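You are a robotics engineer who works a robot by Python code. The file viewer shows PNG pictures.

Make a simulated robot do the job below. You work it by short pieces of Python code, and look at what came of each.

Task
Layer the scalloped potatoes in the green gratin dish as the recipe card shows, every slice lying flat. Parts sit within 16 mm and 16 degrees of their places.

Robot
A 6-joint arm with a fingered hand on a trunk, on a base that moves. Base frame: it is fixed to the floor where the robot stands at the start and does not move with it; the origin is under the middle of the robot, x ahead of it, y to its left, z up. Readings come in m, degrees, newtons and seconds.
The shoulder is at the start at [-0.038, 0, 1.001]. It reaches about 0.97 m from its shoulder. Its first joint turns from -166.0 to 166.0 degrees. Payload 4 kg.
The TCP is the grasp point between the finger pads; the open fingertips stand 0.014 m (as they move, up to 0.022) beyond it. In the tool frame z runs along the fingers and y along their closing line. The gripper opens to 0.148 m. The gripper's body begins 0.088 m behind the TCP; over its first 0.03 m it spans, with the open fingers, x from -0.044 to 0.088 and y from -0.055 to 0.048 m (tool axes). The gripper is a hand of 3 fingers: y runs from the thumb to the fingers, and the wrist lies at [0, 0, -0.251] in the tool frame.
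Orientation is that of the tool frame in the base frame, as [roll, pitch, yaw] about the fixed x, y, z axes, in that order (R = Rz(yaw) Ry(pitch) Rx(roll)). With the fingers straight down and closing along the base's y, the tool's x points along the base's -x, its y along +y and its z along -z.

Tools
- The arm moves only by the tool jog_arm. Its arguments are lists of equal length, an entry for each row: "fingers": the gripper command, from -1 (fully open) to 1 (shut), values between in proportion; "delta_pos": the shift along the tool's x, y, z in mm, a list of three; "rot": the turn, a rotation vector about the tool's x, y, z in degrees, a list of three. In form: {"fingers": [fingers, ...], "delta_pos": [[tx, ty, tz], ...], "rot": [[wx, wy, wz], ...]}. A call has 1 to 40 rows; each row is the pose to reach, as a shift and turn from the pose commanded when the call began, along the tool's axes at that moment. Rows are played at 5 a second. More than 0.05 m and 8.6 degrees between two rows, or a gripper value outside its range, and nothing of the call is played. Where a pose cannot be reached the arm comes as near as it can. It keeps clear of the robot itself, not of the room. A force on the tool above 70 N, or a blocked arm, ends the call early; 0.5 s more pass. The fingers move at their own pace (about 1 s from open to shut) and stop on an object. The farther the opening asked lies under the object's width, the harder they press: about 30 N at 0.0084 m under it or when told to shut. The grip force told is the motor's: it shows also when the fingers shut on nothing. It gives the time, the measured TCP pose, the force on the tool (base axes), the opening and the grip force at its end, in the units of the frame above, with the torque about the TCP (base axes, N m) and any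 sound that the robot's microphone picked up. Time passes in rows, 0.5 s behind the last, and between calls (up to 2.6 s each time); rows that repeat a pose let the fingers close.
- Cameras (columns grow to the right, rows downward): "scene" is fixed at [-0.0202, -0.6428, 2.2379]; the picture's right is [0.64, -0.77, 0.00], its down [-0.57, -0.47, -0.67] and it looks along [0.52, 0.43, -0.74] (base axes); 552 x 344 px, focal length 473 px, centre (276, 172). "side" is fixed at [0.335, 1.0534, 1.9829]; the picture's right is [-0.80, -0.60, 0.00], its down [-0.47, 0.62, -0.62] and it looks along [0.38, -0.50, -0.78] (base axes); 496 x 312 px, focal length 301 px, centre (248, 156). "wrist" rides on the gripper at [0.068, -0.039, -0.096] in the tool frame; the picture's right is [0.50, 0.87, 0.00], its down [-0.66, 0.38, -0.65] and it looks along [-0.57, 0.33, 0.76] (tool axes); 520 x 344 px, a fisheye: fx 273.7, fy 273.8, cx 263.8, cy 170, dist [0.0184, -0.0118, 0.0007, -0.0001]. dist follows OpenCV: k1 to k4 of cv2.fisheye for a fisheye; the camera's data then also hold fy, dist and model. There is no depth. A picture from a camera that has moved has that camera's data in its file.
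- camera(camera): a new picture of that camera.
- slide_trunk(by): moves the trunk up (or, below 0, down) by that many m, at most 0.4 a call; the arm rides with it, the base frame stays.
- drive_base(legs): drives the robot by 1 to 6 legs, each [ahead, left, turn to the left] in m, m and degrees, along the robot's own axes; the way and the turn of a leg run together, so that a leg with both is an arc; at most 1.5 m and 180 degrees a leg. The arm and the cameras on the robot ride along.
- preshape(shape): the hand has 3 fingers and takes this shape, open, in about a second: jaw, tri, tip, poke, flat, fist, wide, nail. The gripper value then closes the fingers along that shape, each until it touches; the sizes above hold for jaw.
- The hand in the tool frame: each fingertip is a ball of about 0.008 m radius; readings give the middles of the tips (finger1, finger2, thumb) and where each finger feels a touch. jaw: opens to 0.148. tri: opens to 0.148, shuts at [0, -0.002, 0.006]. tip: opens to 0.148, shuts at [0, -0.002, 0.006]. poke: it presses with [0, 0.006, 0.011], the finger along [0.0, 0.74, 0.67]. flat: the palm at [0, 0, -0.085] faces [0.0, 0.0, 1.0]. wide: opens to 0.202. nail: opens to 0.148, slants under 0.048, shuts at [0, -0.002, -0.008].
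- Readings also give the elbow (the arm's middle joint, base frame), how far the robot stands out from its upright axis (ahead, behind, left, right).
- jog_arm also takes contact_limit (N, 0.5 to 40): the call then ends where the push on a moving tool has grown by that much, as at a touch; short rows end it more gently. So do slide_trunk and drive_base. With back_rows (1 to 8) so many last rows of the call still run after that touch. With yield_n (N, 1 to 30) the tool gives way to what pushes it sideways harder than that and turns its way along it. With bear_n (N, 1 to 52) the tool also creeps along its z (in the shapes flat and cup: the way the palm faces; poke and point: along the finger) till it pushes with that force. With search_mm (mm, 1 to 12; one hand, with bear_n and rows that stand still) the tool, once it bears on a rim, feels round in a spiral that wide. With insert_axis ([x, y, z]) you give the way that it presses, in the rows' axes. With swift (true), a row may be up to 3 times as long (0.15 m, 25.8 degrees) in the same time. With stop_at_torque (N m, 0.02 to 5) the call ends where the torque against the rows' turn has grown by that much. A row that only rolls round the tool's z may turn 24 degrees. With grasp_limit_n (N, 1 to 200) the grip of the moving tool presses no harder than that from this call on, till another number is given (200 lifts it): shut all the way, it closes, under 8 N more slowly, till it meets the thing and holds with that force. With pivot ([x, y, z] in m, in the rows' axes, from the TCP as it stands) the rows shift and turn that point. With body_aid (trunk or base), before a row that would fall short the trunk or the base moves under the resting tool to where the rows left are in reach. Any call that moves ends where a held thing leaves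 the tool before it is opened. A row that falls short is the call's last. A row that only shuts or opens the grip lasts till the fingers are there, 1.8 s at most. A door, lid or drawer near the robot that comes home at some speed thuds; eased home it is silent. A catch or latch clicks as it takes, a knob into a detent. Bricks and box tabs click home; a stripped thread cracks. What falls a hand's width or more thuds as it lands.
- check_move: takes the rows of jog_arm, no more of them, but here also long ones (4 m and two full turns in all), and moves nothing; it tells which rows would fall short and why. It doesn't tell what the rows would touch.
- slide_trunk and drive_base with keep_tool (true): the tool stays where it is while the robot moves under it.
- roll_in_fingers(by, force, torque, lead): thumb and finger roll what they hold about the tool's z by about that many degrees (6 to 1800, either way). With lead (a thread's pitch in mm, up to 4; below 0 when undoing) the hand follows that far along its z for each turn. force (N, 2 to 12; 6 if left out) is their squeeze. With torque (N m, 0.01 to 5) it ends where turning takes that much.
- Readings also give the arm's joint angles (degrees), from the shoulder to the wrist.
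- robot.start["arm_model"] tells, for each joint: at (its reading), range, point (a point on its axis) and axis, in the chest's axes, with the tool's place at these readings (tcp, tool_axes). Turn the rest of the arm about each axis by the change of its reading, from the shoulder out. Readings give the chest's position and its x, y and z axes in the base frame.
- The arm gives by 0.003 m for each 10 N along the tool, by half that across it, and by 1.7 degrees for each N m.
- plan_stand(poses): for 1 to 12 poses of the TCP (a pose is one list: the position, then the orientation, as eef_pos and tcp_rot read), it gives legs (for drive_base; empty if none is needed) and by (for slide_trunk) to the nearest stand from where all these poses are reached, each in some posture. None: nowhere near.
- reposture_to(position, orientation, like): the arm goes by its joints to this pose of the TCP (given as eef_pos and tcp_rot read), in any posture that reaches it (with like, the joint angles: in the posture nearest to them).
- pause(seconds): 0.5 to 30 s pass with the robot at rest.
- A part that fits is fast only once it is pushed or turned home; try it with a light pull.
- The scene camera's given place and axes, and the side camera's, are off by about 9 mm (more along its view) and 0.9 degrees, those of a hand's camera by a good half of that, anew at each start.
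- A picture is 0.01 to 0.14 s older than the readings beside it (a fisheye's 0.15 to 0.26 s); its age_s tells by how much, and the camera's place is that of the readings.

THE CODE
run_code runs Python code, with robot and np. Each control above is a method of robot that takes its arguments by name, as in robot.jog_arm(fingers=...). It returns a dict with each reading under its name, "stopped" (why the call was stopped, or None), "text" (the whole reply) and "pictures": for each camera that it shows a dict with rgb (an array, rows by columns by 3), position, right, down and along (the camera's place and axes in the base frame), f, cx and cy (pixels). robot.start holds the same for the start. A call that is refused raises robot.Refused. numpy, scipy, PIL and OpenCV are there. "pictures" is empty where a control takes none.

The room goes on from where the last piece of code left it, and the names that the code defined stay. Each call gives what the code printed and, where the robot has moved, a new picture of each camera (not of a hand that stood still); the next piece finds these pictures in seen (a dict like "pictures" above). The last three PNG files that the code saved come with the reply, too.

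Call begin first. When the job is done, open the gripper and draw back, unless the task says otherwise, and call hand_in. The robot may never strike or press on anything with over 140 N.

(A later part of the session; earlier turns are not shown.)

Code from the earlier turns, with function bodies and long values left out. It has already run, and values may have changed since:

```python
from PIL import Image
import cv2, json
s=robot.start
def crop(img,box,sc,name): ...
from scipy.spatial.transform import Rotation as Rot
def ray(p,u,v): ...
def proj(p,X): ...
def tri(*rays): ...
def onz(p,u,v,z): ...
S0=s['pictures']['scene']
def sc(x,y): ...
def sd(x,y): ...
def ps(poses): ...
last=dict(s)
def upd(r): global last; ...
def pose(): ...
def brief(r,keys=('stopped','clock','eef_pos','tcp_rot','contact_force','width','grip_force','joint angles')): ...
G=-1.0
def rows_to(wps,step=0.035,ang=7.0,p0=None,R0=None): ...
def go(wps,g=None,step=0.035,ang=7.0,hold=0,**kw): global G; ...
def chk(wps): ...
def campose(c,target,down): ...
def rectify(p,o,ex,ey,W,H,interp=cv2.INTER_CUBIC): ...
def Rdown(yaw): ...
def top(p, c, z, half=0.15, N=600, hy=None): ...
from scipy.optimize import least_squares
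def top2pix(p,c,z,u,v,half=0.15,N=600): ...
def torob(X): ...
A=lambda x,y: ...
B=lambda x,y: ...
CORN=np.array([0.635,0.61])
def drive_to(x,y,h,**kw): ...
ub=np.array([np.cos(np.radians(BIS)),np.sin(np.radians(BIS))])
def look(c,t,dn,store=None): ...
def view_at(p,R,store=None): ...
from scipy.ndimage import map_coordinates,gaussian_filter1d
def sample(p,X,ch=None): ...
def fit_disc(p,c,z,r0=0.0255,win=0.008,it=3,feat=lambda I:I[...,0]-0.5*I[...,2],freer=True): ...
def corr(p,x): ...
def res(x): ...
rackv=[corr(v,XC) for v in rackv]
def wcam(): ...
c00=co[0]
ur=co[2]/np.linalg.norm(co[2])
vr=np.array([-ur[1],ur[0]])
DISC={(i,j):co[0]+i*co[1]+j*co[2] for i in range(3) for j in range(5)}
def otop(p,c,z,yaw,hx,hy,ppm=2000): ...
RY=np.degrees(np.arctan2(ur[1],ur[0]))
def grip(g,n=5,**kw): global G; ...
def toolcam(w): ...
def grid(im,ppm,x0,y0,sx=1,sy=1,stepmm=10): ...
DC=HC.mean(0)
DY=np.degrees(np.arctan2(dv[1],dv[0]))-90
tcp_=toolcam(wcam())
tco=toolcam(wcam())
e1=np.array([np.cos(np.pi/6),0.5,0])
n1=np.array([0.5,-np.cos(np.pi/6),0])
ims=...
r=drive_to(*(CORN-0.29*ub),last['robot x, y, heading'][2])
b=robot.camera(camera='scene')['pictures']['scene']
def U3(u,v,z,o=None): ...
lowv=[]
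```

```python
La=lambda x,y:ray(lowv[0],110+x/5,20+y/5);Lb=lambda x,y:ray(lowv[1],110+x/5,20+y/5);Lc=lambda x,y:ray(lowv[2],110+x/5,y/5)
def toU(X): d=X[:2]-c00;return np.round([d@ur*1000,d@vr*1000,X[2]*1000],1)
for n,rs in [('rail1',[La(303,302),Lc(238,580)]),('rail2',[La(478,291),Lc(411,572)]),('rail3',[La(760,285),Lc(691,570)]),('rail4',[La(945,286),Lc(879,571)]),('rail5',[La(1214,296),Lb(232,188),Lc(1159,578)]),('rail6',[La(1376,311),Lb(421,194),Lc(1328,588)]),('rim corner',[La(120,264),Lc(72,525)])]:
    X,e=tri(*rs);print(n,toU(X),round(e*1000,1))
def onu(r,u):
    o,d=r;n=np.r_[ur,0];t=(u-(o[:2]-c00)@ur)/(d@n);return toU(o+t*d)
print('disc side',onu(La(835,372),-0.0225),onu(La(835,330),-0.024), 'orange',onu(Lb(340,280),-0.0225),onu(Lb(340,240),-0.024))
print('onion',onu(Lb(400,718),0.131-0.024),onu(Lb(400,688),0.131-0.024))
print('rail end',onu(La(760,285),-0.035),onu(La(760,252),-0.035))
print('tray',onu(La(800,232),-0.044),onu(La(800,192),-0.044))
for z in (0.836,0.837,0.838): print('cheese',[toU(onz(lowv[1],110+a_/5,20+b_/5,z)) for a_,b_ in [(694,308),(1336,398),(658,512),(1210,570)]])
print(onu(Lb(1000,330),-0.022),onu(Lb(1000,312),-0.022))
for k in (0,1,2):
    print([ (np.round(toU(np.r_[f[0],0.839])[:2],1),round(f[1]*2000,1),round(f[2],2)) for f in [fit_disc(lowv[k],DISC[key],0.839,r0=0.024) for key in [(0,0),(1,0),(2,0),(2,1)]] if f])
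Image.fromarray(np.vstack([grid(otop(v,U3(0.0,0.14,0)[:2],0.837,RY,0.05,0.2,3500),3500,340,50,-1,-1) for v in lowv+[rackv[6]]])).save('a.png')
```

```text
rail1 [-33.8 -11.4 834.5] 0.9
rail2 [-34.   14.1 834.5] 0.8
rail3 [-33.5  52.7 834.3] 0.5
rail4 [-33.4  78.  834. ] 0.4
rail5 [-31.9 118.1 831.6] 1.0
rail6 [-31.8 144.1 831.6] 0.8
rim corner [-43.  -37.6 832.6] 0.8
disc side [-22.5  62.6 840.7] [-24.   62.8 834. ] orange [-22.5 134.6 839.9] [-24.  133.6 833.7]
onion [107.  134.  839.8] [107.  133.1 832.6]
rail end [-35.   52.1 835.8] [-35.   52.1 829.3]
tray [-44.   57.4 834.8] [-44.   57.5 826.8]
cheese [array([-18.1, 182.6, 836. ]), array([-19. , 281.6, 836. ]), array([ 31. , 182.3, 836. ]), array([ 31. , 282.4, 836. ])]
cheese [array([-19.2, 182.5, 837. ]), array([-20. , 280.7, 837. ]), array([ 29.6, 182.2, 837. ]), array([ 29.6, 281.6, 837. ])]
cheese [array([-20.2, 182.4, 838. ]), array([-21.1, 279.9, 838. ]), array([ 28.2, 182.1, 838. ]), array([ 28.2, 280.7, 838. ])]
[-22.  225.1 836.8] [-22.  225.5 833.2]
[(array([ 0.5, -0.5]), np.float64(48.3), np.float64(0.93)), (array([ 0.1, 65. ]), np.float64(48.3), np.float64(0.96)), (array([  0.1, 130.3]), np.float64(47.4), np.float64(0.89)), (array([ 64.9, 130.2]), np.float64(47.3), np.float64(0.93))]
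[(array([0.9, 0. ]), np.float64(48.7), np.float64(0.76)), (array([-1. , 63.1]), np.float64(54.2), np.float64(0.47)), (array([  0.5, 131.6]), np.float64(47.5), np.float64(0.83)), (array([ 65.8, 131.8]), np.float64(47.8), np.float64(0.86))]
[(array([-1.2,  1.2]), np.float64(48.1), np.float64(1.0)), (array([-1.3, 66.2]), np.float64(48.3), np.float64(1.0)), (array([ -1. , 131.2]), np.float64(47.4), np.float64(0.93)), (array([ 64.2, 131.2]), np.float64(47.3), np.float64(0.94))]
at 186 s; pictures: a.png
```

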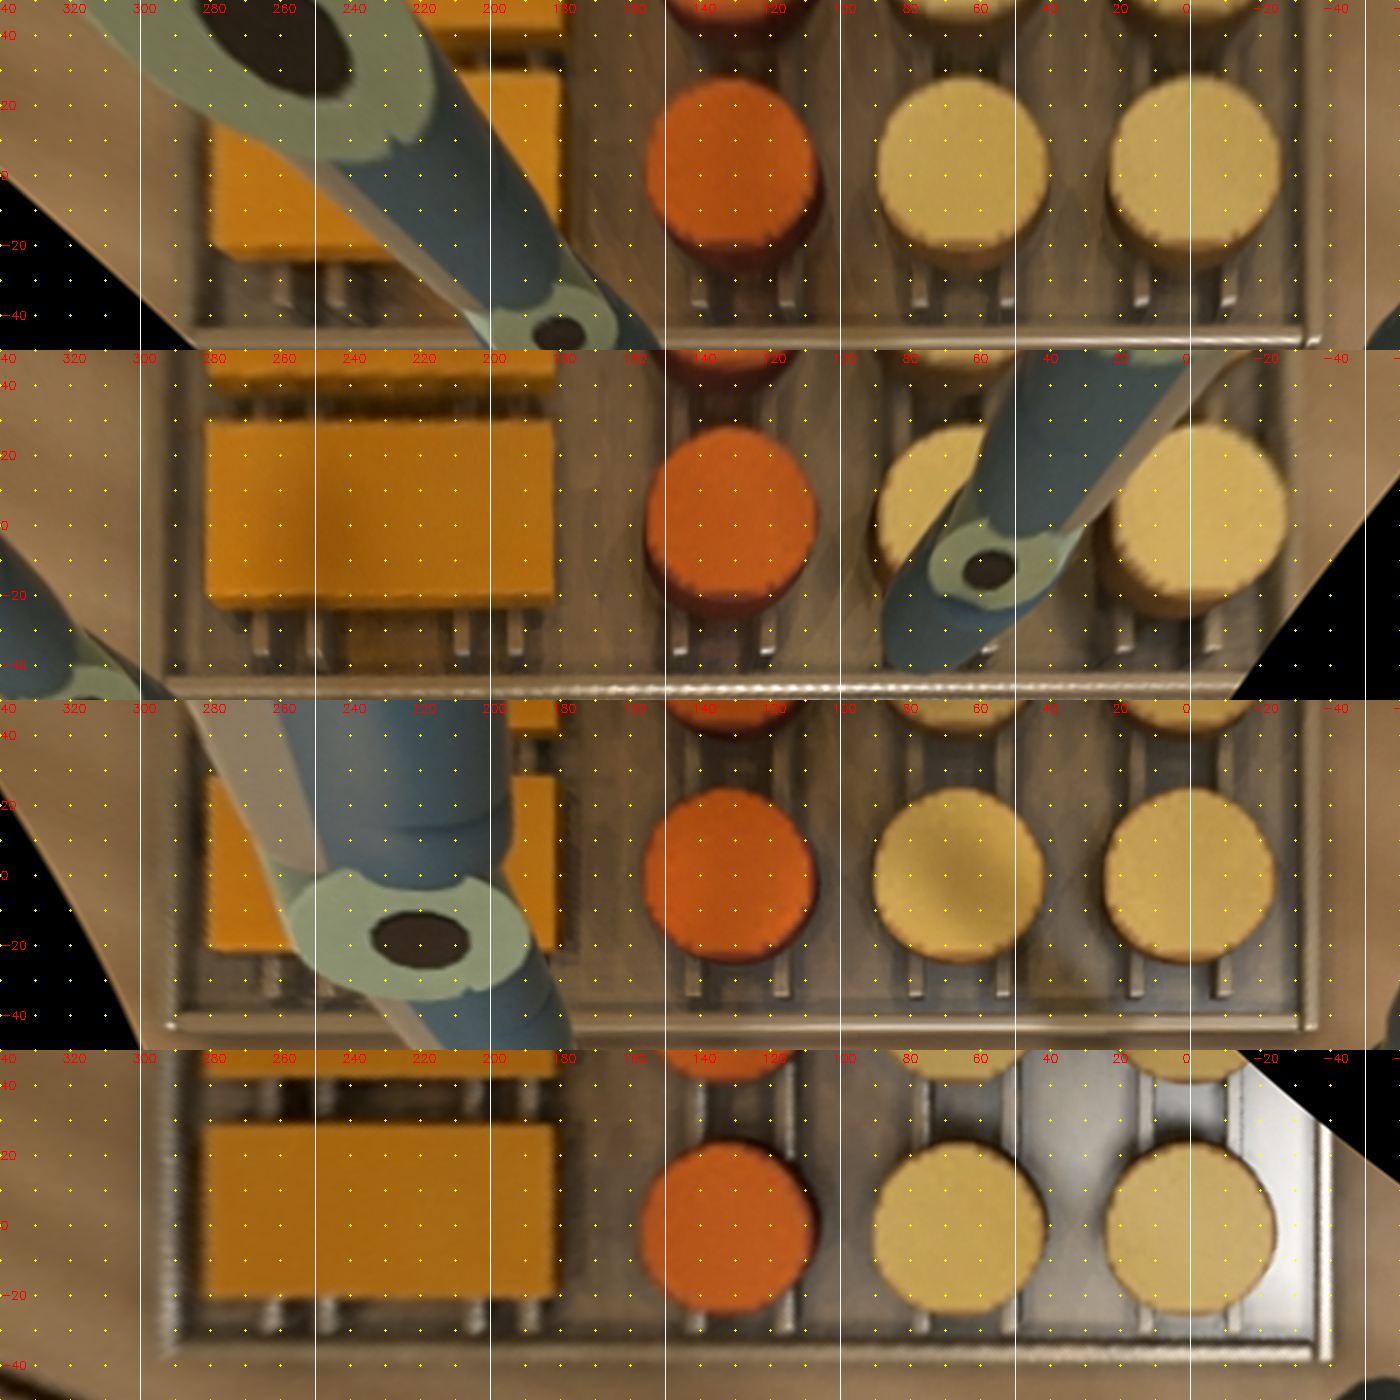

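```python
def gfor(rho): return float(np.clip((45.0-rho)/37.0,-1,1))
def Rthumb(az):
    # fingers down, thumb (tool -y) pointing to base azimuth az
    return Rdown(az-90+180+180) if False else Rot.from_euler('z',az+90,degrees=True)*Rdown(180)
def settle(p,R,tol=0.0006,n=3,**kw):
    for i in range(n):
        q,Q=pose();e=np.linalg.norm(q-p);a=np.degrees((Q.inv()*R).magnitude())
        if e<tol and a<0.4: break
        r=go([(p,R)],hold=1,**kw)
        if r['stopped']: print('STOP',r['stopped']);break
    return np.round((pose()[0]-p)*1000,1)
def tipsW():
    p,R=pose();return p+R.apply(np.array(last['fingertips']))
def descend(dz,stepmm=1.0,lim=2.0):
    p,R=pose();return go([(p-[0,0,dz],R)],step=stepmm/1000,contact_limit=lim)
print(Rthumb(0).apply([0,-1,0]),Rthumb(RY-60).as_euler('xyz',degrees=True))
Rp=Rthumb(RY-60)
r=go([(U3(0.0,0.0654,0.93),Rp)],g=gfor(15));
print(settle(np.r_[DISC[(1,0)],0.865],Rp))
r=descend(0.016,0.6);print(r['text']);print(tipsW())
r=upd(robot.pause(seconds=1));print(r['text']);print(tipsW())
r=go([(np.r_[DISC[(1,0)],0.875],Rp)],step=0.01)
```

```text
[ 1. -0. -0.] [-180.        0.     -133.5742]
[0.3 0.  1.3]
clock: 195.6
eef_pos: [0.8219, 0.7833, 0.8547]
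tcp_rot: [-179.8, -0.1, -133.4]
contact_force: [0.5, -0.5, -0.1]
wrist_torque: [-0.02, 0.01, 0.0]
width: 0.0134
grip_force: 0.0
shape: tri
fingertips: [[0.0128, 0.0067, 0.0066], [-0.0126, 0.007, 0.0064], [0.0005, -0.0146, 0.0058]]
joint angles: [-1.4, 47.5, 0.0, 86.7, -0.5, 40.2, -95.0]
elbow: [0.6339, 0.62, 1.3474]
joints allow a turn about the tool's z of: [260.0, -70.0]
trunk travel left (down, up): [-0.3, 0.017]
robot x, y, heading: [0.397, 0.4177, 39.6]
stands out: [0.611, 0.26, 0.329, 0.26]
chest position: [0.3674, 0.3877, 1.1559]
chest axes: [[0.765, 0.6363, -0.0995], [-0.6395, 0.7688, 0.0], [0.0765, 0.0636, 0.995]]
stops so far: 1
stopped in row 22: the force on the tool changed by as much as was asked; the commanded pose now lies on the row's line, as far along as the tool got
[[0.8082 0.7786 0.8481]
 [0.8255 0.7972 0.8483]
 [0.8322 0.7729 0.849 ]]
clock: 196.6
eef_pos: [0.8219, 0.7833, 0.8548]
tcp_rot: [-179.7, -0.1, -133.6]
contact_force: [0.0, 0.3, -0.3]
mean force: [0.26, -0.18, 0.1]
wrist_torque: [0.01, 0.0, 0.02]
width: 0.0134
grip_force: 0.2
shape: tri
fingertips: [[0.0128, 0.0067, 0.0066], [-0.0126, 0.007, 0.0064], [0.0005, -0.0146, 0.0058]]
joint angles: [-1.4, 47.5, 0.0, 86.7, -0.5, 40.1, -95.1]
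elbow: [0.6339, 0.62, 1.3474]
trunk travel left (down, up): [-0.3, 0.017]
robot x, y, heading: [0.397, 0.4177, 39.6]
stands out: [0.611, 0.26, 0.329, 0.26]
chest position: [0.3674, 0.3877, 1.156]
chest axes: [[0.765, 0.6363, -0.0995], [-0.6395, 0.7688, 0.0], [0.0765, 0.0636, 0.995]]
stops so far: 1
[[0.8082 0.7786 0.8482]
 [0.8255 0.7972 0.8483]
 [0.8321 0.7728 0.8491]]
at 198 s; pictures: scene, wrist, side
```

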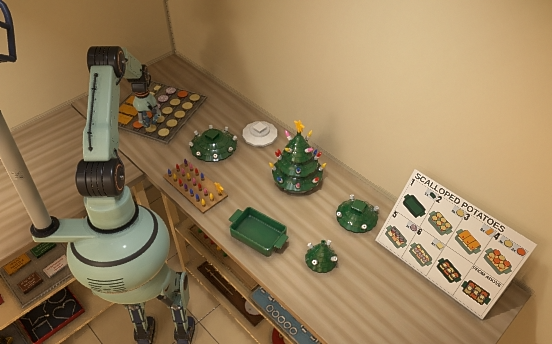

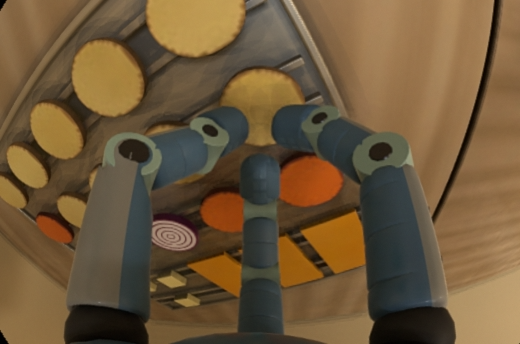

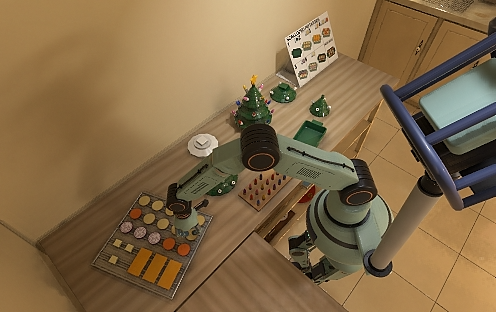

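```python
print(last['eef_pos'])
for i in range(3): r=upd(robot.pause(seconds=0.7));print(r['eef_pos'],r['tcp_rot'])
p,R=pose()
for d in ([0,0,0.06],[0.04,-0.05,0],[0,0,-0.06],[0,0,0.06],[-0.04,0.05,0],[0,0,-0.06]):
    p=p+d;dp=R.inv().apply(np.array(d))*1000
    r=upd(robot.jog_arm(fingers=[G]*3,delta_pos=[(dp*k/3).tolist() for k in (1,2,3)],rot=[[0,0,0]]*3))
    o=[np.round((pose()[0]-p)*1000,1)]
    for i in range(4): r=upd(robot.pause(seconds=0.5));o.append(np.round((pose()[0]-p)*1000,1))
    print(d,*o,r['tcp_rot'])
```

```text
[0.8276, 0.7851, 0.876]
[0.8276, 0.7853, 0.8762] [179.7, -0.1, -133.6]
[0.8276, 0.7853, 0.8762] [179.7, -0.1, -133.4]
[0.8276, 0.7853, 0.8762] [179.7, 0.0, -133.4]
[0, 0, 0.06] [-0.9 -0.4  1. ] [-0.7 -0.3  0.7] [-0.7 -0.3  0.6] [-0.7 -0.3  0.6] [-0.7 -0.3  0.6] [179.7, -0.1, -133.5]
[0.04, -0.05, 0] [-0.7  0.1  1.5] [-1.   0.6  1.6] [-1.   0.6  1.5] [-1.   0.6  1.5] [-1.   0.6  1.5] [179.7, -0.1, -133.5]
[0, 0, -0.06] [-2.1 -0.5  0.1] [-2.3 -0.4  0.2] [-2.3 -0.5  0.2] [-2.3 -0.5  0.2] [-2.3 -0.4  0.2] [179.7, 0.3, -133.4]
[0, 0, 0.06] [-0.9  0.7  0.9] [-0.3  1.2  0.6] [-0.3  1.2  0.6] [-0.3  1.2  0.6] [-0.3  1.2  0.6] [179.7, 0.3, -133.4]
[-0.04, 0.05, 0] [-1.3  1.7  1.4] [-0.9  1.3  1.4] [-0.8  1.2  1.5] [-0.8  1.2  1.5] [-0.8  1.2  1.5] [179.7, 0.2, -133.3]
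[0, 0, -0.06] [-0.1  2.5  0.2] [-0.2  2.3  0.6] [-0.3  2.3  0.6] [-0.3  2.3  0.6] [-0.3  2.3  0.6] [179.7, 0.2, -133.3]
at 218 s; pictures: scene, wrist, side
```

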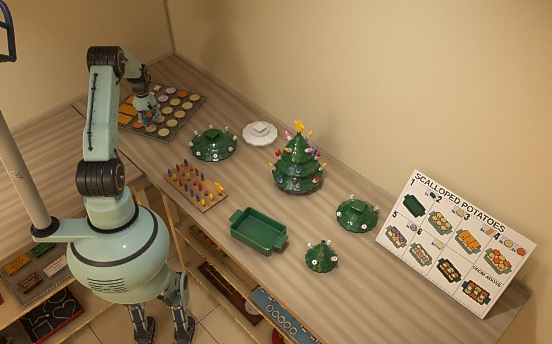

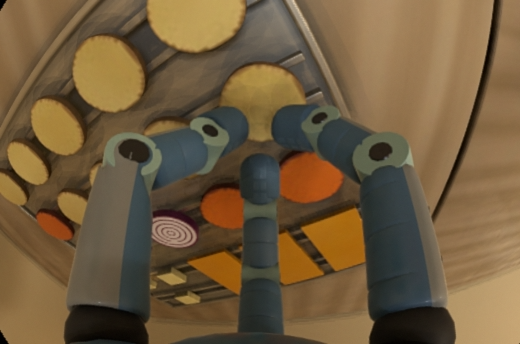

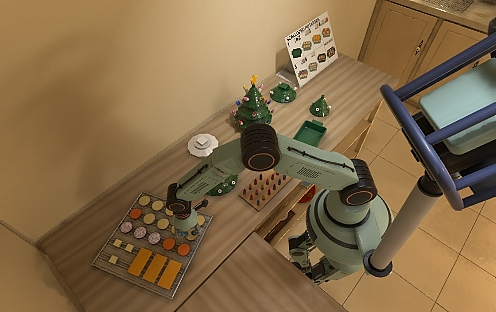

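```python
SH=np.array([0.3903,0.4068]);HEAD=39.6
def az_now():
    q=last['joint angles'];est=HEAD-q[0]-q[6]-180
    t=pose()[1].apply([0,-1,0]);a_=np.degrees(np.arctan2(t[1],t[0]))
    return a_+360*np.round((est-a_)/360)
def q7_for(p,az): return np.degrees(np.arctan2(p[1]-SH[1],p[0]-SH[0]))-az-180
def pick_az(p,az,sym=360,pref=None):
    pref=last['joint angles'][6] if pref is None else pref
    c=[az+sym*k for k in range(-8,8) if abs(q7_for(p,az+sym*k))<165]
    return min(c,key=lambda a_:abs(q7_for(p,a_)-pref))
def travel(p,az,zs=0.97,g=None):
    # straight up to zs, across with the turn, then to p
    p=np.array(p,float);q,Q=pose();a0=az_now();wps=[]
    if q[2]<zs-0.002: wps.append(([q[0],q[1],zs],Q));q=np.array([q[0],q[1],zs])
    e=np.array([p[0],p[1],max(p[2],zs)]);n=int(max(1,np.ceil(abs(az-a0)/60)))
    for i in range(1,n+1): wps.append((q+(e-q)*i/n,Rthumb(a0+(az-a0)*i/n)))
    if p[2]<e[2]-0.002: wps.append((p,Rthumb(az)))
    if len(rows_to(wps,0.035,7.5)[0])<=39:
        r=go(wps,g=g,step=0.035,ang=7.5,hold=1)
    else:
        for w_ in wps:
            r=go([w_],g=g,step=0.035,ang=7.5)
            if r['stopped']: break
    if r['stopped']: raise RuntimeError(r['stopped'])
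    return r
def settle(p,R,tol=0.0009,n=4,gain=0.65):
    p=np.array(p,float)
    for i in range(n):
        q,Q=pose();e=np.linalg.norm(q-p);d=(Q.inv()*R).as_rotvec();a_=np.degrees(np.linalg.norm(d))
        if e<tol and a_<0.6: break
        k=gain if e<0.005 else 1.0
        r=go([(q+(p-q)*k,Q*Rot.from_rotvec(d*k))],hold=2,step=0.02)
        if r['stopped']: raise RuntimeError(r['stopped'])
    return np.round((pose()[0]-p)*1000,1)
def Dp(a_,b_,z):
    t=np.radians(DY);return np.array([DC[0]+(a_*np.cos(t)-b_*np.sin(t))/1000,DC[1]+(a_*np.sin(t)+b_*np.cos(t))/1000,z])
def toD(X):
    t=np.radians(DY);d=(np.array(X)[...,:2]-DC)*1000;return np.stack([d[...,0]*np.cos(t)+d[...,1]*np.sin(t),-d[...,0]*np.sin(t)+d[...,1]*np.cos(t)],-1)
def dtop(v,z,ppm=4000): return grid(otop(v,DC,z,DY,0.07,0.10,ppm),ppm,100,70,-1,-1)
az=pick_az(Dp(0,0,0),DY-90,120);print(az)
travel(Dp(0,0,0.97),az,g=-1);upd(robot.pause(seconds=0.5));v1=wcam();print(last['joint angles'])
travel(Dp(0,0,0.93),az-60,zs=0.93);upd(robot.pause(seconds=0.5));v2=wcam()
travel(Dp(0,0,0.93),az-150,zs=0.93);upd(robot.pause(seconds=0.5));v3=wcam()
travel(Dp(0,0,0.93),az-240,zs=0.93);upd(robot.pause(seconds=0.5));v4=wcam();print(last['joint angles'])
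Image.fromarray(np.vstack([np.hstack([dtop(v,0.868) for v in vv]) for vv in ((v1,v2),(v3,v4))])).save('a.png')
```

```text
-83.79956293670233
[89.3, 30.3, 0.0, 109.1, 8.8, 41.1, -152.4]
[88.4, 34.5, 0.0, 109.9, 9.9, 35.9, 87.1]
at 233 s; pictures: scene, wrist, side, a.png
```

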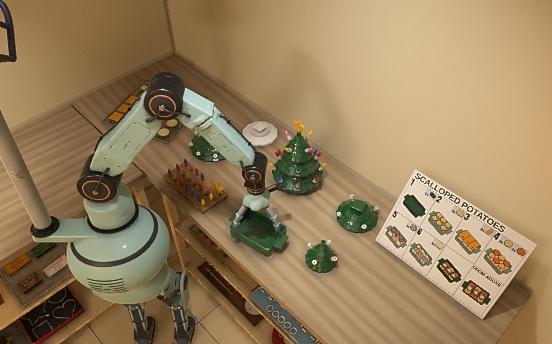

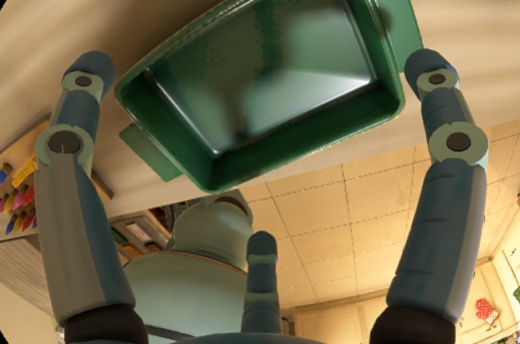

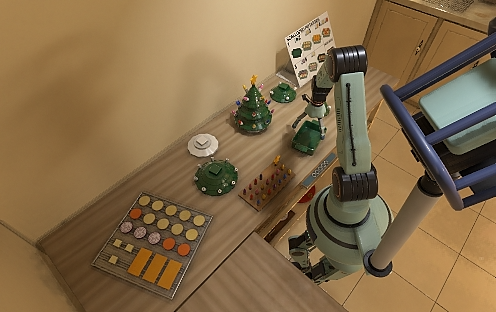

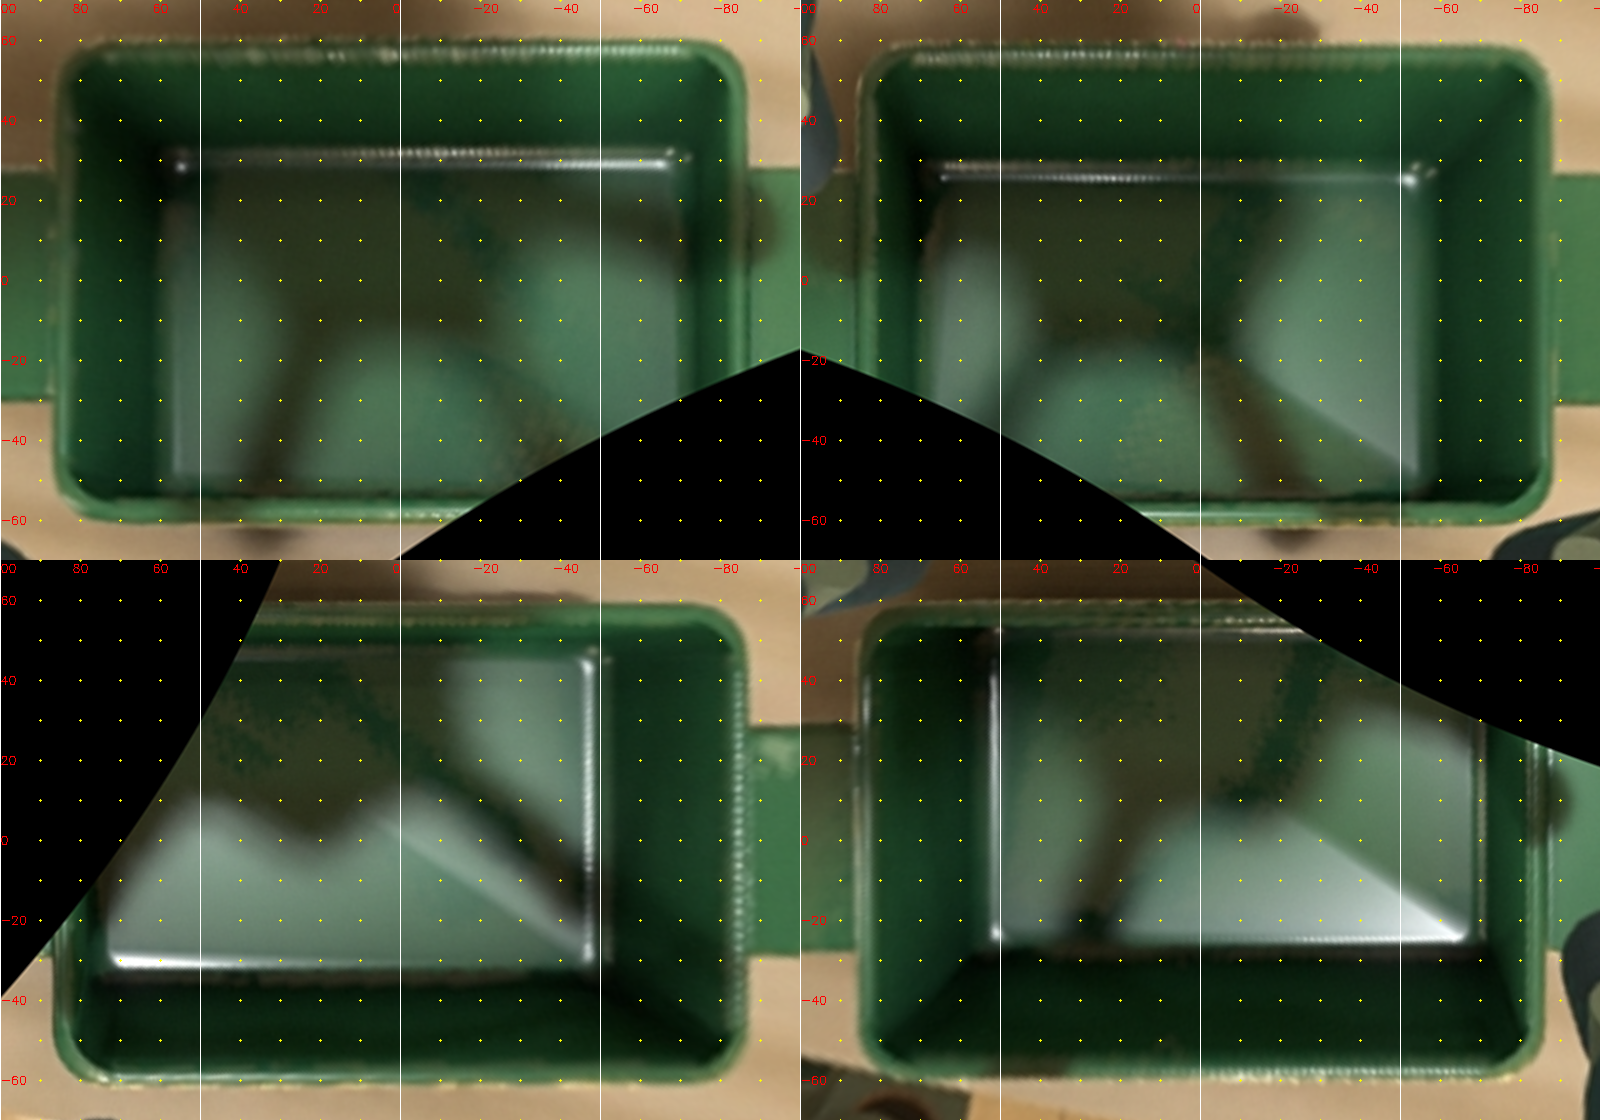

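```python
DC=Dp(-0.5,-0.5,0)[:2]
az=pick_az(Dp(0,0,0),DY+90,360,pref=0);print(az)
travel(Dp(0,0,0.93),az,zs=0.93,g=gfor(15));grip(gfor(15),3)
go([(Dp(0,0,0.885),Rthumb(az))],step=0.015);print(settle(Dp(0,0,0.885),Rthumb(az)))
r=go([(Dp(0,0,0.852),Rthumb(az))],step=0.003,contact_limit=2.5);print(r['stopped'],toD(pose()[0]),pose()[0])
if not r['stopped']:
    r=descend(0.02,0.6);print(r['stopped'],toD(pose()[0]),r['contact_force']);print(tipsW())
    print([k for k in r.keys()])
r=go([(Dp(0,0,0.93),Rthumb(az))],step=0.015)
```

```text
-263.79956293670233
[ 0.4 -0.4 -0.2]
stopped in row 5: the force on the tool changed by as much as was asked; the commanded pose now lies on the row's line, as far along as the tool got [-1.2884  0.1191] [0.706  0.0522 0.8771]
at 241 s; pictures: scene, wrist, side
```

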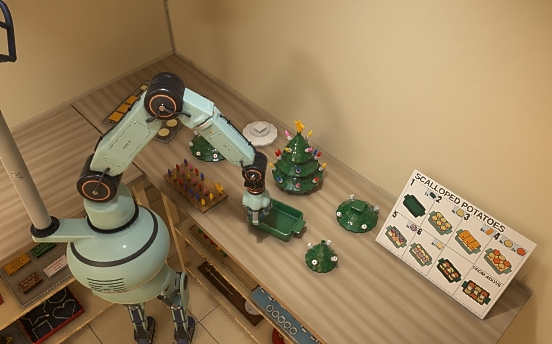

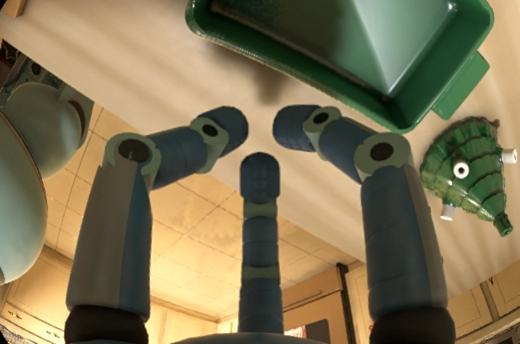

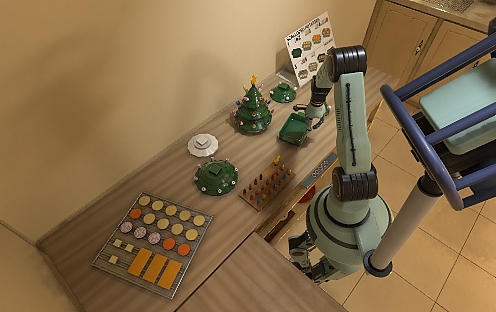

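```python
print(r['text'])
a=robot.camera(camera='side')['pictures']['side'];b=robot.camera(camera='scene')['pictures']['scene']
travel(Dp(0,0,1.02),pick_az(Dp(0,0,0),DY-120,360),g=-1);upd(robot.pause(seconds=0.5));v1=wcam();print(last['text'])
Image.fromarray(grid(otop(v1,DC,0.868,DY,0.2,0.2,2500),2500,200,200,-1,-1)).save('a.png')
im=np.hstack([cv2.resize(q['rgb'][150:290,200:360],None,fx=4,fy=4,interpolation=cv2.INTER_CUBIC) for q in (S0,b)]);Image.fromarray(im).save('b.png')
```

```text
clock: 241.1
eef_pos: [0.7081, 0.0551, 0.9287]
tcp_rot: [-179.6, 0.1, 5.8]
contact_force: [0.0, 0.8, -0.2]
wrist_torque: [-0.03, -0.03, 0.01]
width: 0.0136
grip_force: 0.0
shape: tri
fingertips: [[0.013, 0.008, 0.0057], [-0.0136, 0.0066, 0.0068], [-0.0005, -0.015, 0.0068]]
joint angles: [88.1, 34.5, 0.0, 109.9, 9.9, 36.1, 27.7]
elbow: [0.5735, 0.2427, 1.4401]
joints allow a turn about the tool's z of: [140.0, -200.0]
trunk travel left (down, up): [-0.3, 0.017]
robot x, y, heading: [0.397, 0.4177, 39.6]
stands out: [0.26, 0.26, 0.329, 0.531]
chest position: [0.3674, 0.3877, 1.1559]
chest axes: [[0.765, 0.6363, -0.0995], [-0.6395, 0.7688, 0.0001], [0.0765, 0.0636, 0.995]]
stops so far: 1
clock: 246.6
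eef_pos: [0.7063, 0.051, 1.0211]
tcp_rot: [179.7, 0.0, 156.3]
contact_force: [0.1, 0.7, 0.3]
mean force: [0.02, 0.07, 0.08]
wrist_torque: [-0.01, -0.02, 0.0]
width: 0.1478
grip_force: 0.0
shape: tri
fingertips: [[0.0707, 0.0412, 0.0059], [-0.071, 0.041, 0.0057], [0.0006, -0.0822, 0.0059]]
joint angles: [89.8, 25.4, 0.0, 106.7, 8.0, 48.3, -121.6]
elbow: [0.541, 0.2784, 1.4733]
trunk travel left (down, up): [-0.3, 0.017]
robot x, y, heading: [0.397, 0.4177, 39.6]
stands out: [0.26, 0.26, 0.329, 0.533]
chest position: [0.3674, 0.3878, 1.156]
chest axes: [[0.765, 0.6363, -0.0995], [-0.6395, 0.7688, 0.0], [0.0765, 0.0636, 0.995]]
stops so far: 1
at 247 s; pictures: scene, wrist, side, a.png, b.png
```

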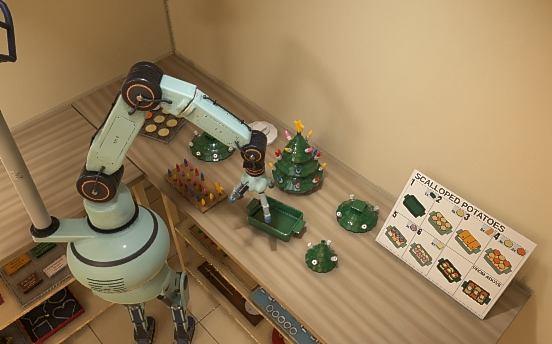

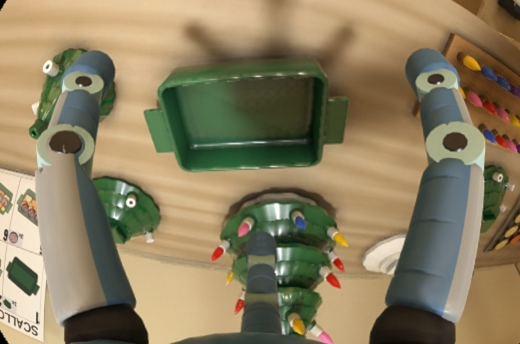

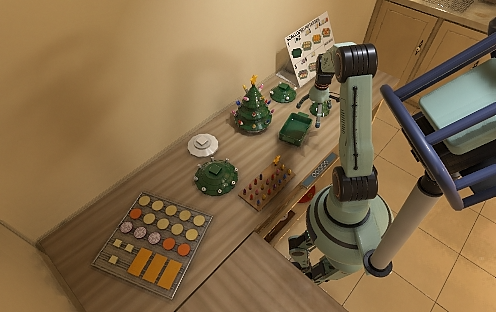

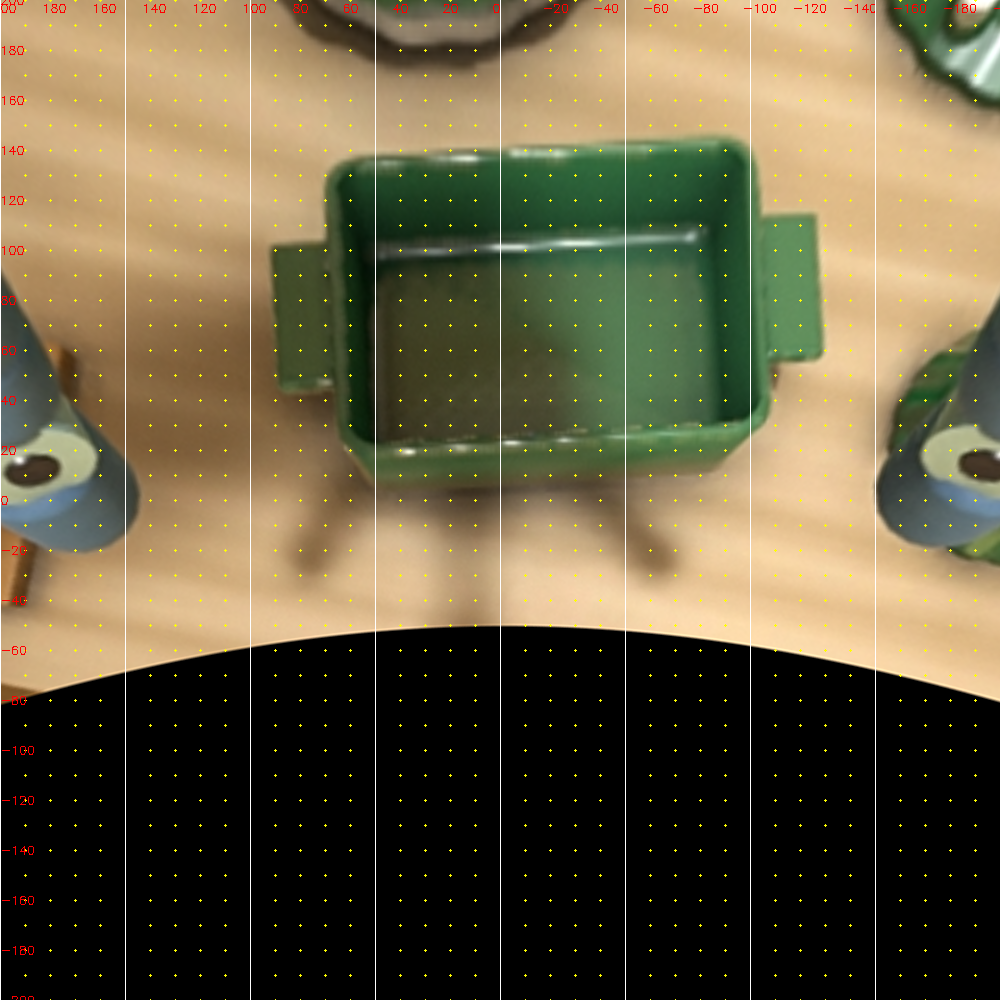

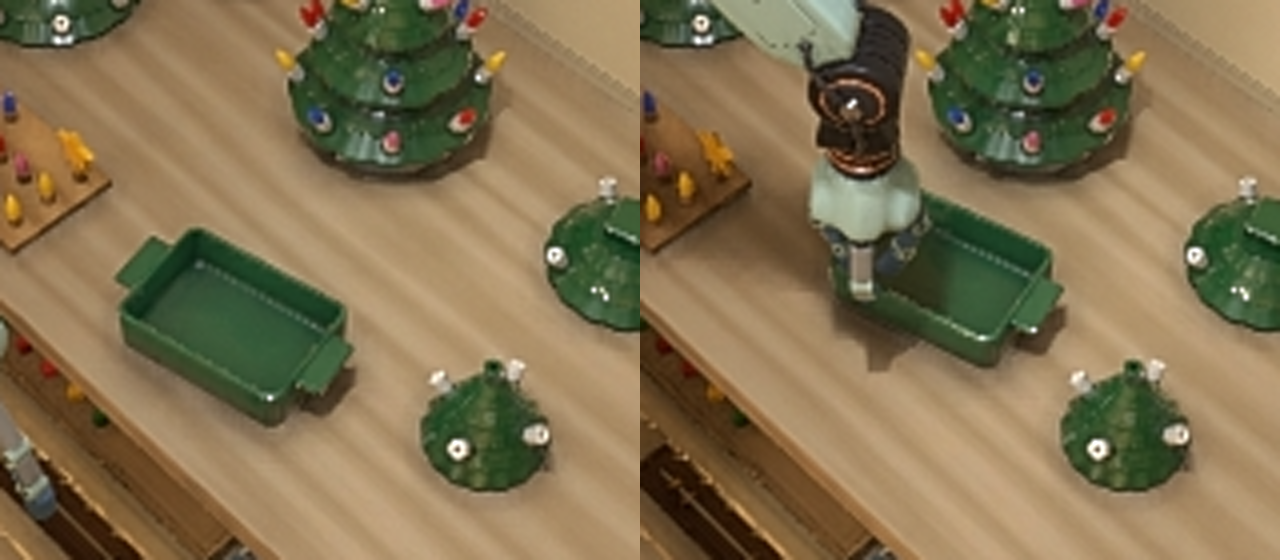

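```python
DC_first=DC.copy();DY_first=DY
DC=Dp(80.5,-18,0)[:2];DY=DY+3.2
def dish_model():
    P=[];N=[]
    for sg in (1,-1):
        for b_ in np.arange(-68,69,4): P.append([sg*59.5,b_,0.867]);N.append([sg,0])
        for a_ in list(np.arange(33,48,2.5))+list(-np.arange(33,48,2.5)): P.append([a_,sg*86.5,0.867]);N.append([0,sg])
        for a_ in np.arange(-24,25,3): P.append([a_,sg*111.6,0.8625]);N.append([0,sg])
        for b_ in np.arange(93,108,2.5):
            for s2 in (1,-1): P.append([s2*29.5,sg*b_,0.8625]);N.append([s2,0])
    return np.array(P),np.array(N,float)
DMP,DMN=dish_model()
def find_dish(v,update=True,wins=(0.02,0.006,0.004),verbose=True):
    global DC,DY
    c=DC.copy();y=DY
    for wn in wins:
        t=np.radians(y);Rm=np.array([[np.cos(t),-np.sin(t)],[np.sin(t),np.cos(t)]])
        P=c+DMP[:,:2]@Rm.T/1000;N=DMN@Rm.T
        vis=((v['position'][:2]-P)*N).sum(1)<0.012
        ss=np.arange(-wn,wn,0.0003)
        X=np.concatenate([P[:,None,:]+N[:,None,:]*ss[None,:,None],np.broadcast_to(DMP[:,2,None,None],(len(P),len(ss),1))],-1)
        I=sample(v,X);f=I[...,0]-0.6*I[...,1]
        g=gaussian_filter1d(f,2,axis=1,order=1,mode='nearest');i=g.argmax(1);k=np.arange(len(P))
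        Io=I[k,np.minimum(i+8,len(ss)-1)];Ii=I[k,np.maximum(i-10,0)]
        ok=vis&(g.max(1)>1.0)&(Io[:,0]>Io[:,1]*1.1)&(Ii[:,1]>Ii[:,0]*0.97)&(Ii[:,1]>Ii[:,2]*1.15)
        if ok.sum()<25: print('dish not found');return None
        d=ss[i][ok];Jm=np.c_[N[ok],np.cross(P[ok]-c,N[ok])]
        q=least_squares(lambda q:Jm@q-d,np.zeros(3),loss='soft_l1',f_scale=0.0005,x_scale=0.001).x
        c=c+q[:2];y+=np.degrees(q[2]);rs=Jm@q-d
    if verbose: print('dish',np.round(c,4),round(y,2),'shift',np.round(toD(c),1),round(y-DY,2),'n',ok.sum(),'rms',round(np.std(rs)*1000,2))
    if update: DC,DY=c,y
    return c,y
find_dish(v1);find_dish(v1)
print(DC-DC_first)
Image.fromarray(dtop(v1,0.868)).save('a.png')
for k,v in (('side',a),('scene',b)):
    d=np.abs(v['rgb'].astype(int)-s['pictures'][k]['rgb'].astype(int)).sum(2)
    Image.fromarray(np.clip(d*2,0,255).astype(np.uint8)).resize((1100,690)).save('d_%s.png'%k)
```

```text
dish [0.7919 0.042 ] 9.56 shift [ 2.5 -1.4] 0.16 n 97 rms 0.45
dish [0.7919 0.042 ] 9.58 shift [-0.  0.] 0.01 n 96 rms 0.44
[ 0.0846 -0.0102]
at 247 s; pictures: a.png, d_side.png, d_scene.png
```

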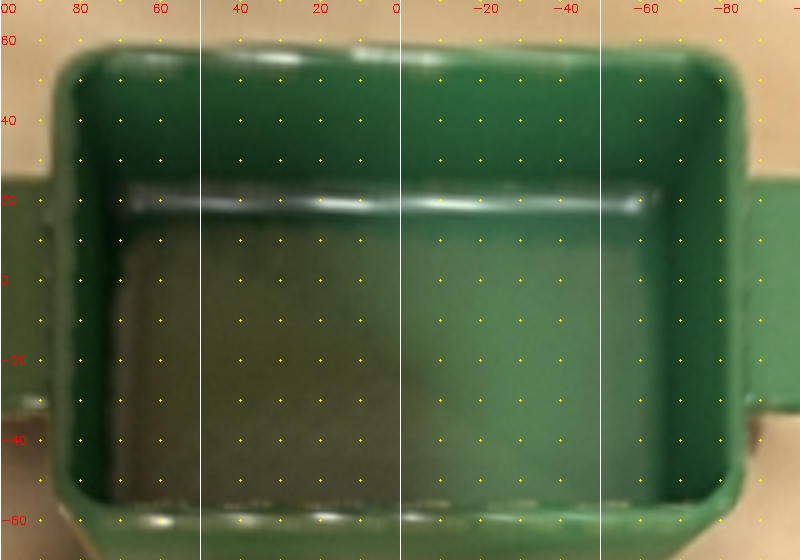

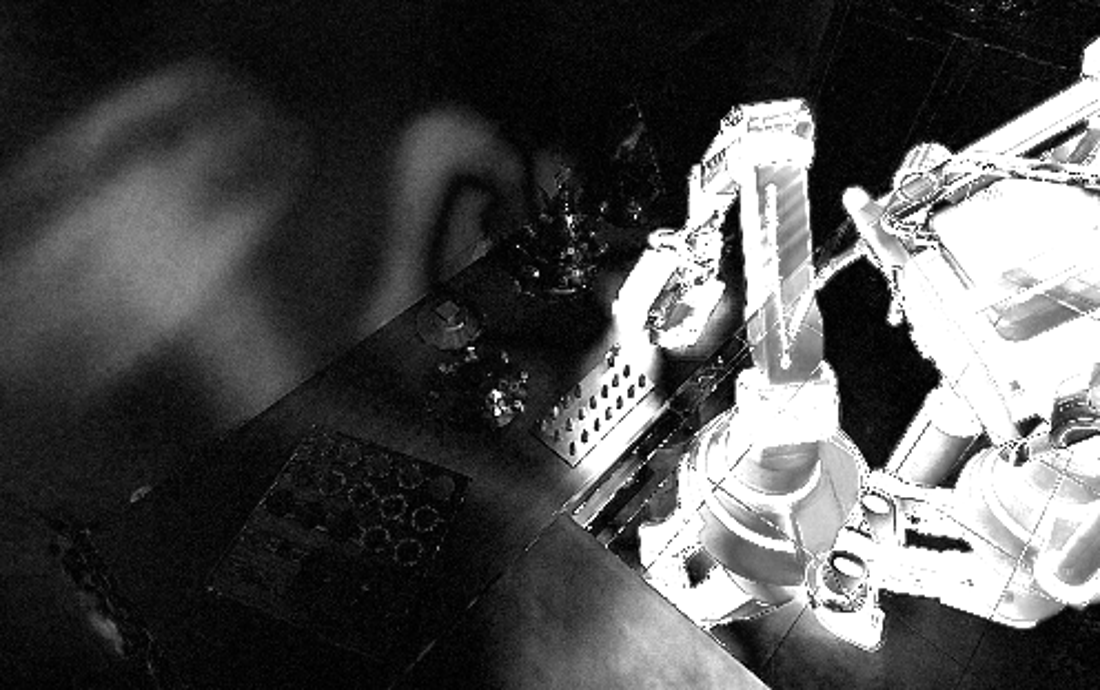

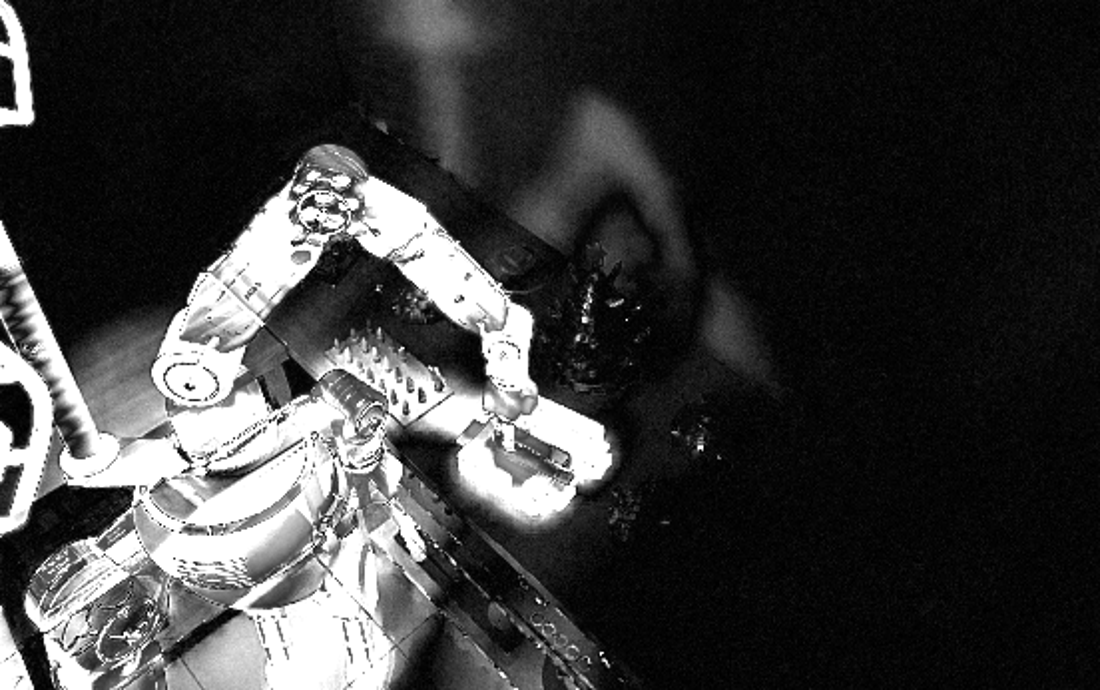

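```python
def dish_view(tilt=True,g=-1,h=1.10):
    az=pick_az(Dp(0,0,0),DY-120,360,pref=-120)
    if tilt:
        t=np.radians(DY);p,R=campose(Dp(-25,0,h),Dp(45,0,0.83),[np.cos(t),np.sin(t),0])
    else: p,R=Dp(-20,0,1.0),Rthumb(az)
    if abs(az_now()-az)>100 or np.linalg.norm(pose()[0][:2]-p[:2])>0.1 or pose()[0][2]<0.92: travel([p[0],p[1],max(p[2],0.97)],az,zs=0.95,g=g)
    go([(p,R)],g=g,hold=3);upd(robot.pause(seconds=0.5));return wcam()
az=pick_az(Dp(0,0,0),DY+90,120,pref=-100);print(az)
travel(Dp(0,0,0.93),az,zs=0.93,g=gfor(15));upd(robot.pause(seconds=0.5));v=wcam();find_dish(v,update=False)
go([(Dp(0,0,0.885),Rthumb(az))],step=0.015);print(settle(Dp(0,0,0.885),Rthumb(az)))
r=go([(Dp(0,0,0.852),Rthumb(az))],step=0.003,contact_limit=2.5);print(r['stopped'],toD(pose()[0]),pose()[0])
if not r['stopped']:
    r=descend(0.02,0.6);print(r['stopped'],toD(pose()[0]),r['contact_force']);print(tipsW())
    print([k for k in r.keys()])
r=go([(Dp(0,0,0.885),Rthumb(az))],step=0.015)
```

```text
-140.42389885826387
dish [0.7916 0.0424] 9.33 shift [-0.2  0.4] -0.25 n 80 rms 0.4
[ 0.3 -0.8  0. ]
None [-0.4074 -0.0673] [0.7915 0.0419 0.8521]
stopped in row 20: the force on the tool changed by as much as was asked; the commanded pose now lies on the row's line, as far along as the tool got [1.8131 0.4708] [-0.7, -0.5, 0.9]
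[[0.7915 0.0582 0.8351]
 [0.808  0.0379 0.8357]
 [0.7817 0.0335 0.8346]]
['stopped', 'text', 'clock', 'eef_pos', 'tcp_rot', 'contact_force', 'wrist_torque', 'width', 'grip_force', 'shape', 'fingertips', 'touch', 'joint angles', 'elbow', "joints allow a turn about the tool's z of", 'trunk travel left (down, up)', 'robot x, y, heading', 'stands out', 'chest position', 'chest axes', 'stops so far', 'stopped in row 20', 'pictures']
at 258 s; pictures: scene, wrist, side
```

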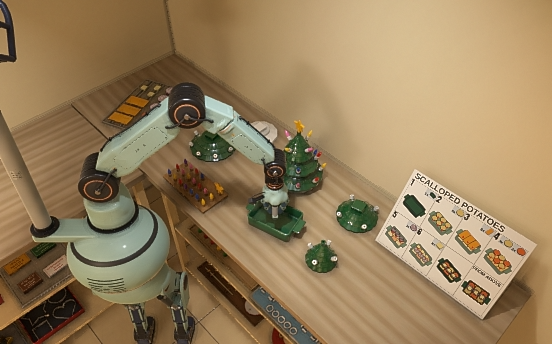

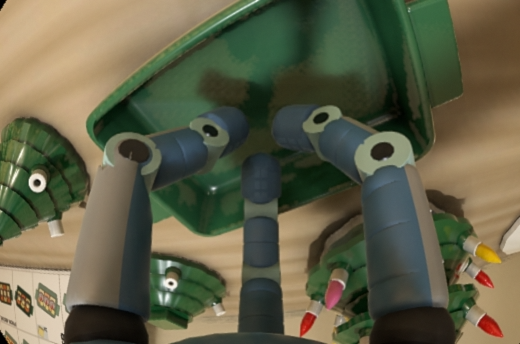

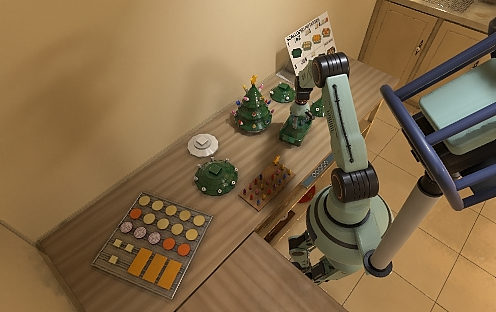

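```python
ZF=0.827
az=DY-120;R=Rthumb(az)
go([(Dp(0,0,0.89),R)],g=gfor(30),hold=3)
go([(Dp(-15,0,0.858),R)],step=0.005,contact_limit=4);print(last['stopped'],toD(pose()[0]))
DC_moved=DC.copy();mid=(DC_first+DC_moved)/2
p1=Dp(-26.5,0,0.858);dl=np.r_[mid-DC,0]
r=go([(p1,R),(p1+dl*0.8,R)],step=0.002,contact_limit=15,hold=3);print(r['stopped'],r['contact_force'],r.get('mean force'),r.get('touch'),pose()[0])
q=pose()[0];go([(q-dl*0.25,R),(q-dl*0.25+[0,0,0.09],R)],step=0.012)
DC=DC+dl[:2]*0.8
v=dish_view();find_dish(v);print(DC-DC_first,DC-DC_moved,last['joint angles'])
Image.fromarray(dtop(v,0.868)).save('a.png')
```

```text
None [-13.3309  -0.9294]
None [3.3, 0.8, 2.4] [3.98, 0.29, 2.12] [[0.046, 0.018, -0.0087], None, [0.0057, -0.0422, -0.0085]] [0.731  0.0415 0.861 ]
dish [0.7579 0.0421] 13.27 shift [-0.8 -4. ] 3.7 n 131 rms 0.42
[ 0.0506 -0.0102] [-0.034  0.   ] [75.5, 43.8, 0.0, 82.8, -13.9, 70.9, -99.2]
at 272 s; pictures: scene, wrist, side, a.png
```

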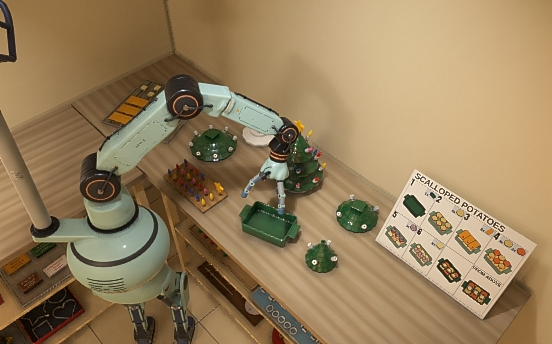

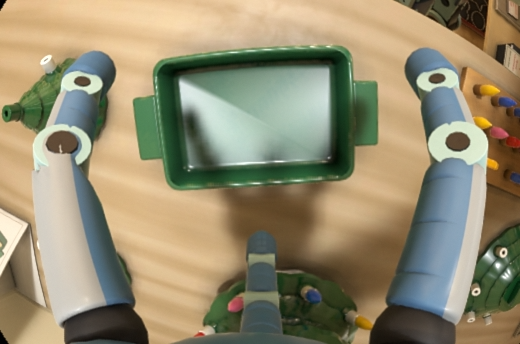

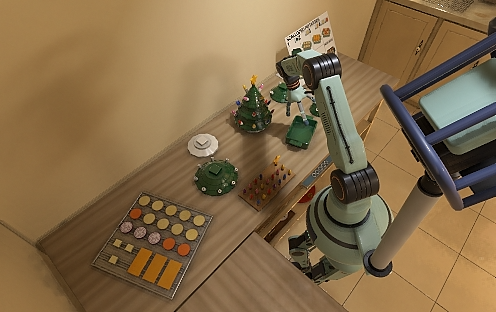

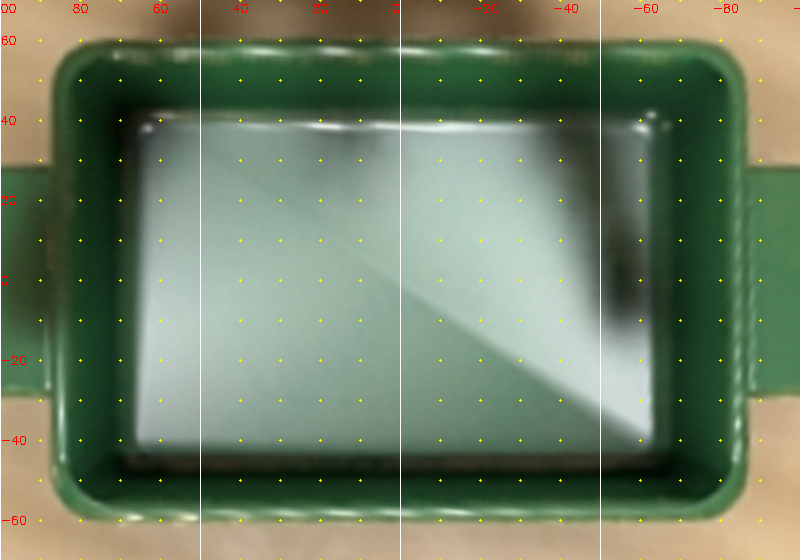

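```python
az=DY-120;R=Rthumb(az)
go([(Dp(0,0,0.95),R),(Dp(0,0,0.89),R)],g=gfor(30),hold=3,step=0.02)
go([(Dp(-15,0,0.858),R)],step=0.005,contact_limit=4);print(last['stopped'],toD(pose()[0]))
p1=Dp(-26.5,0,0.858);dl=(DC_first-DC);dl=np.r_[dl/np.linalg.norm(dl)*0.0095,0]
r=go([(p1,R),(p1+dl,R)],step=0.002,contact_limit=15,hold=3);print(r['stopped'],r.get('mean force'),r.get('touch'),pose()[0])
q=pose()[0];go([(Dp(-20,0,0.862),R),(Dp(-15,0,0.95),R)],step=0.012)
DC=DC+dl[:2]
v=dish_view();find_dish(v);print(np.linalg.norm(DC-DC_first),np.linalg.norm(DC-DC_moved))
```

```text
None [-13.902    1.0598]
None [3.44, 0.02, 0.24] [[0.0477, 0.0197, -0.0126], None, None] [0.7231 0.036  0.8575]
dish [0.7467 0.0415] 16.44 shift [-2.4 -2. ] 3.17 n 128 rms 0.39
0.04082350065216982 0.04521796163851606
at 285 s; pictures: scene, wrist, side
```

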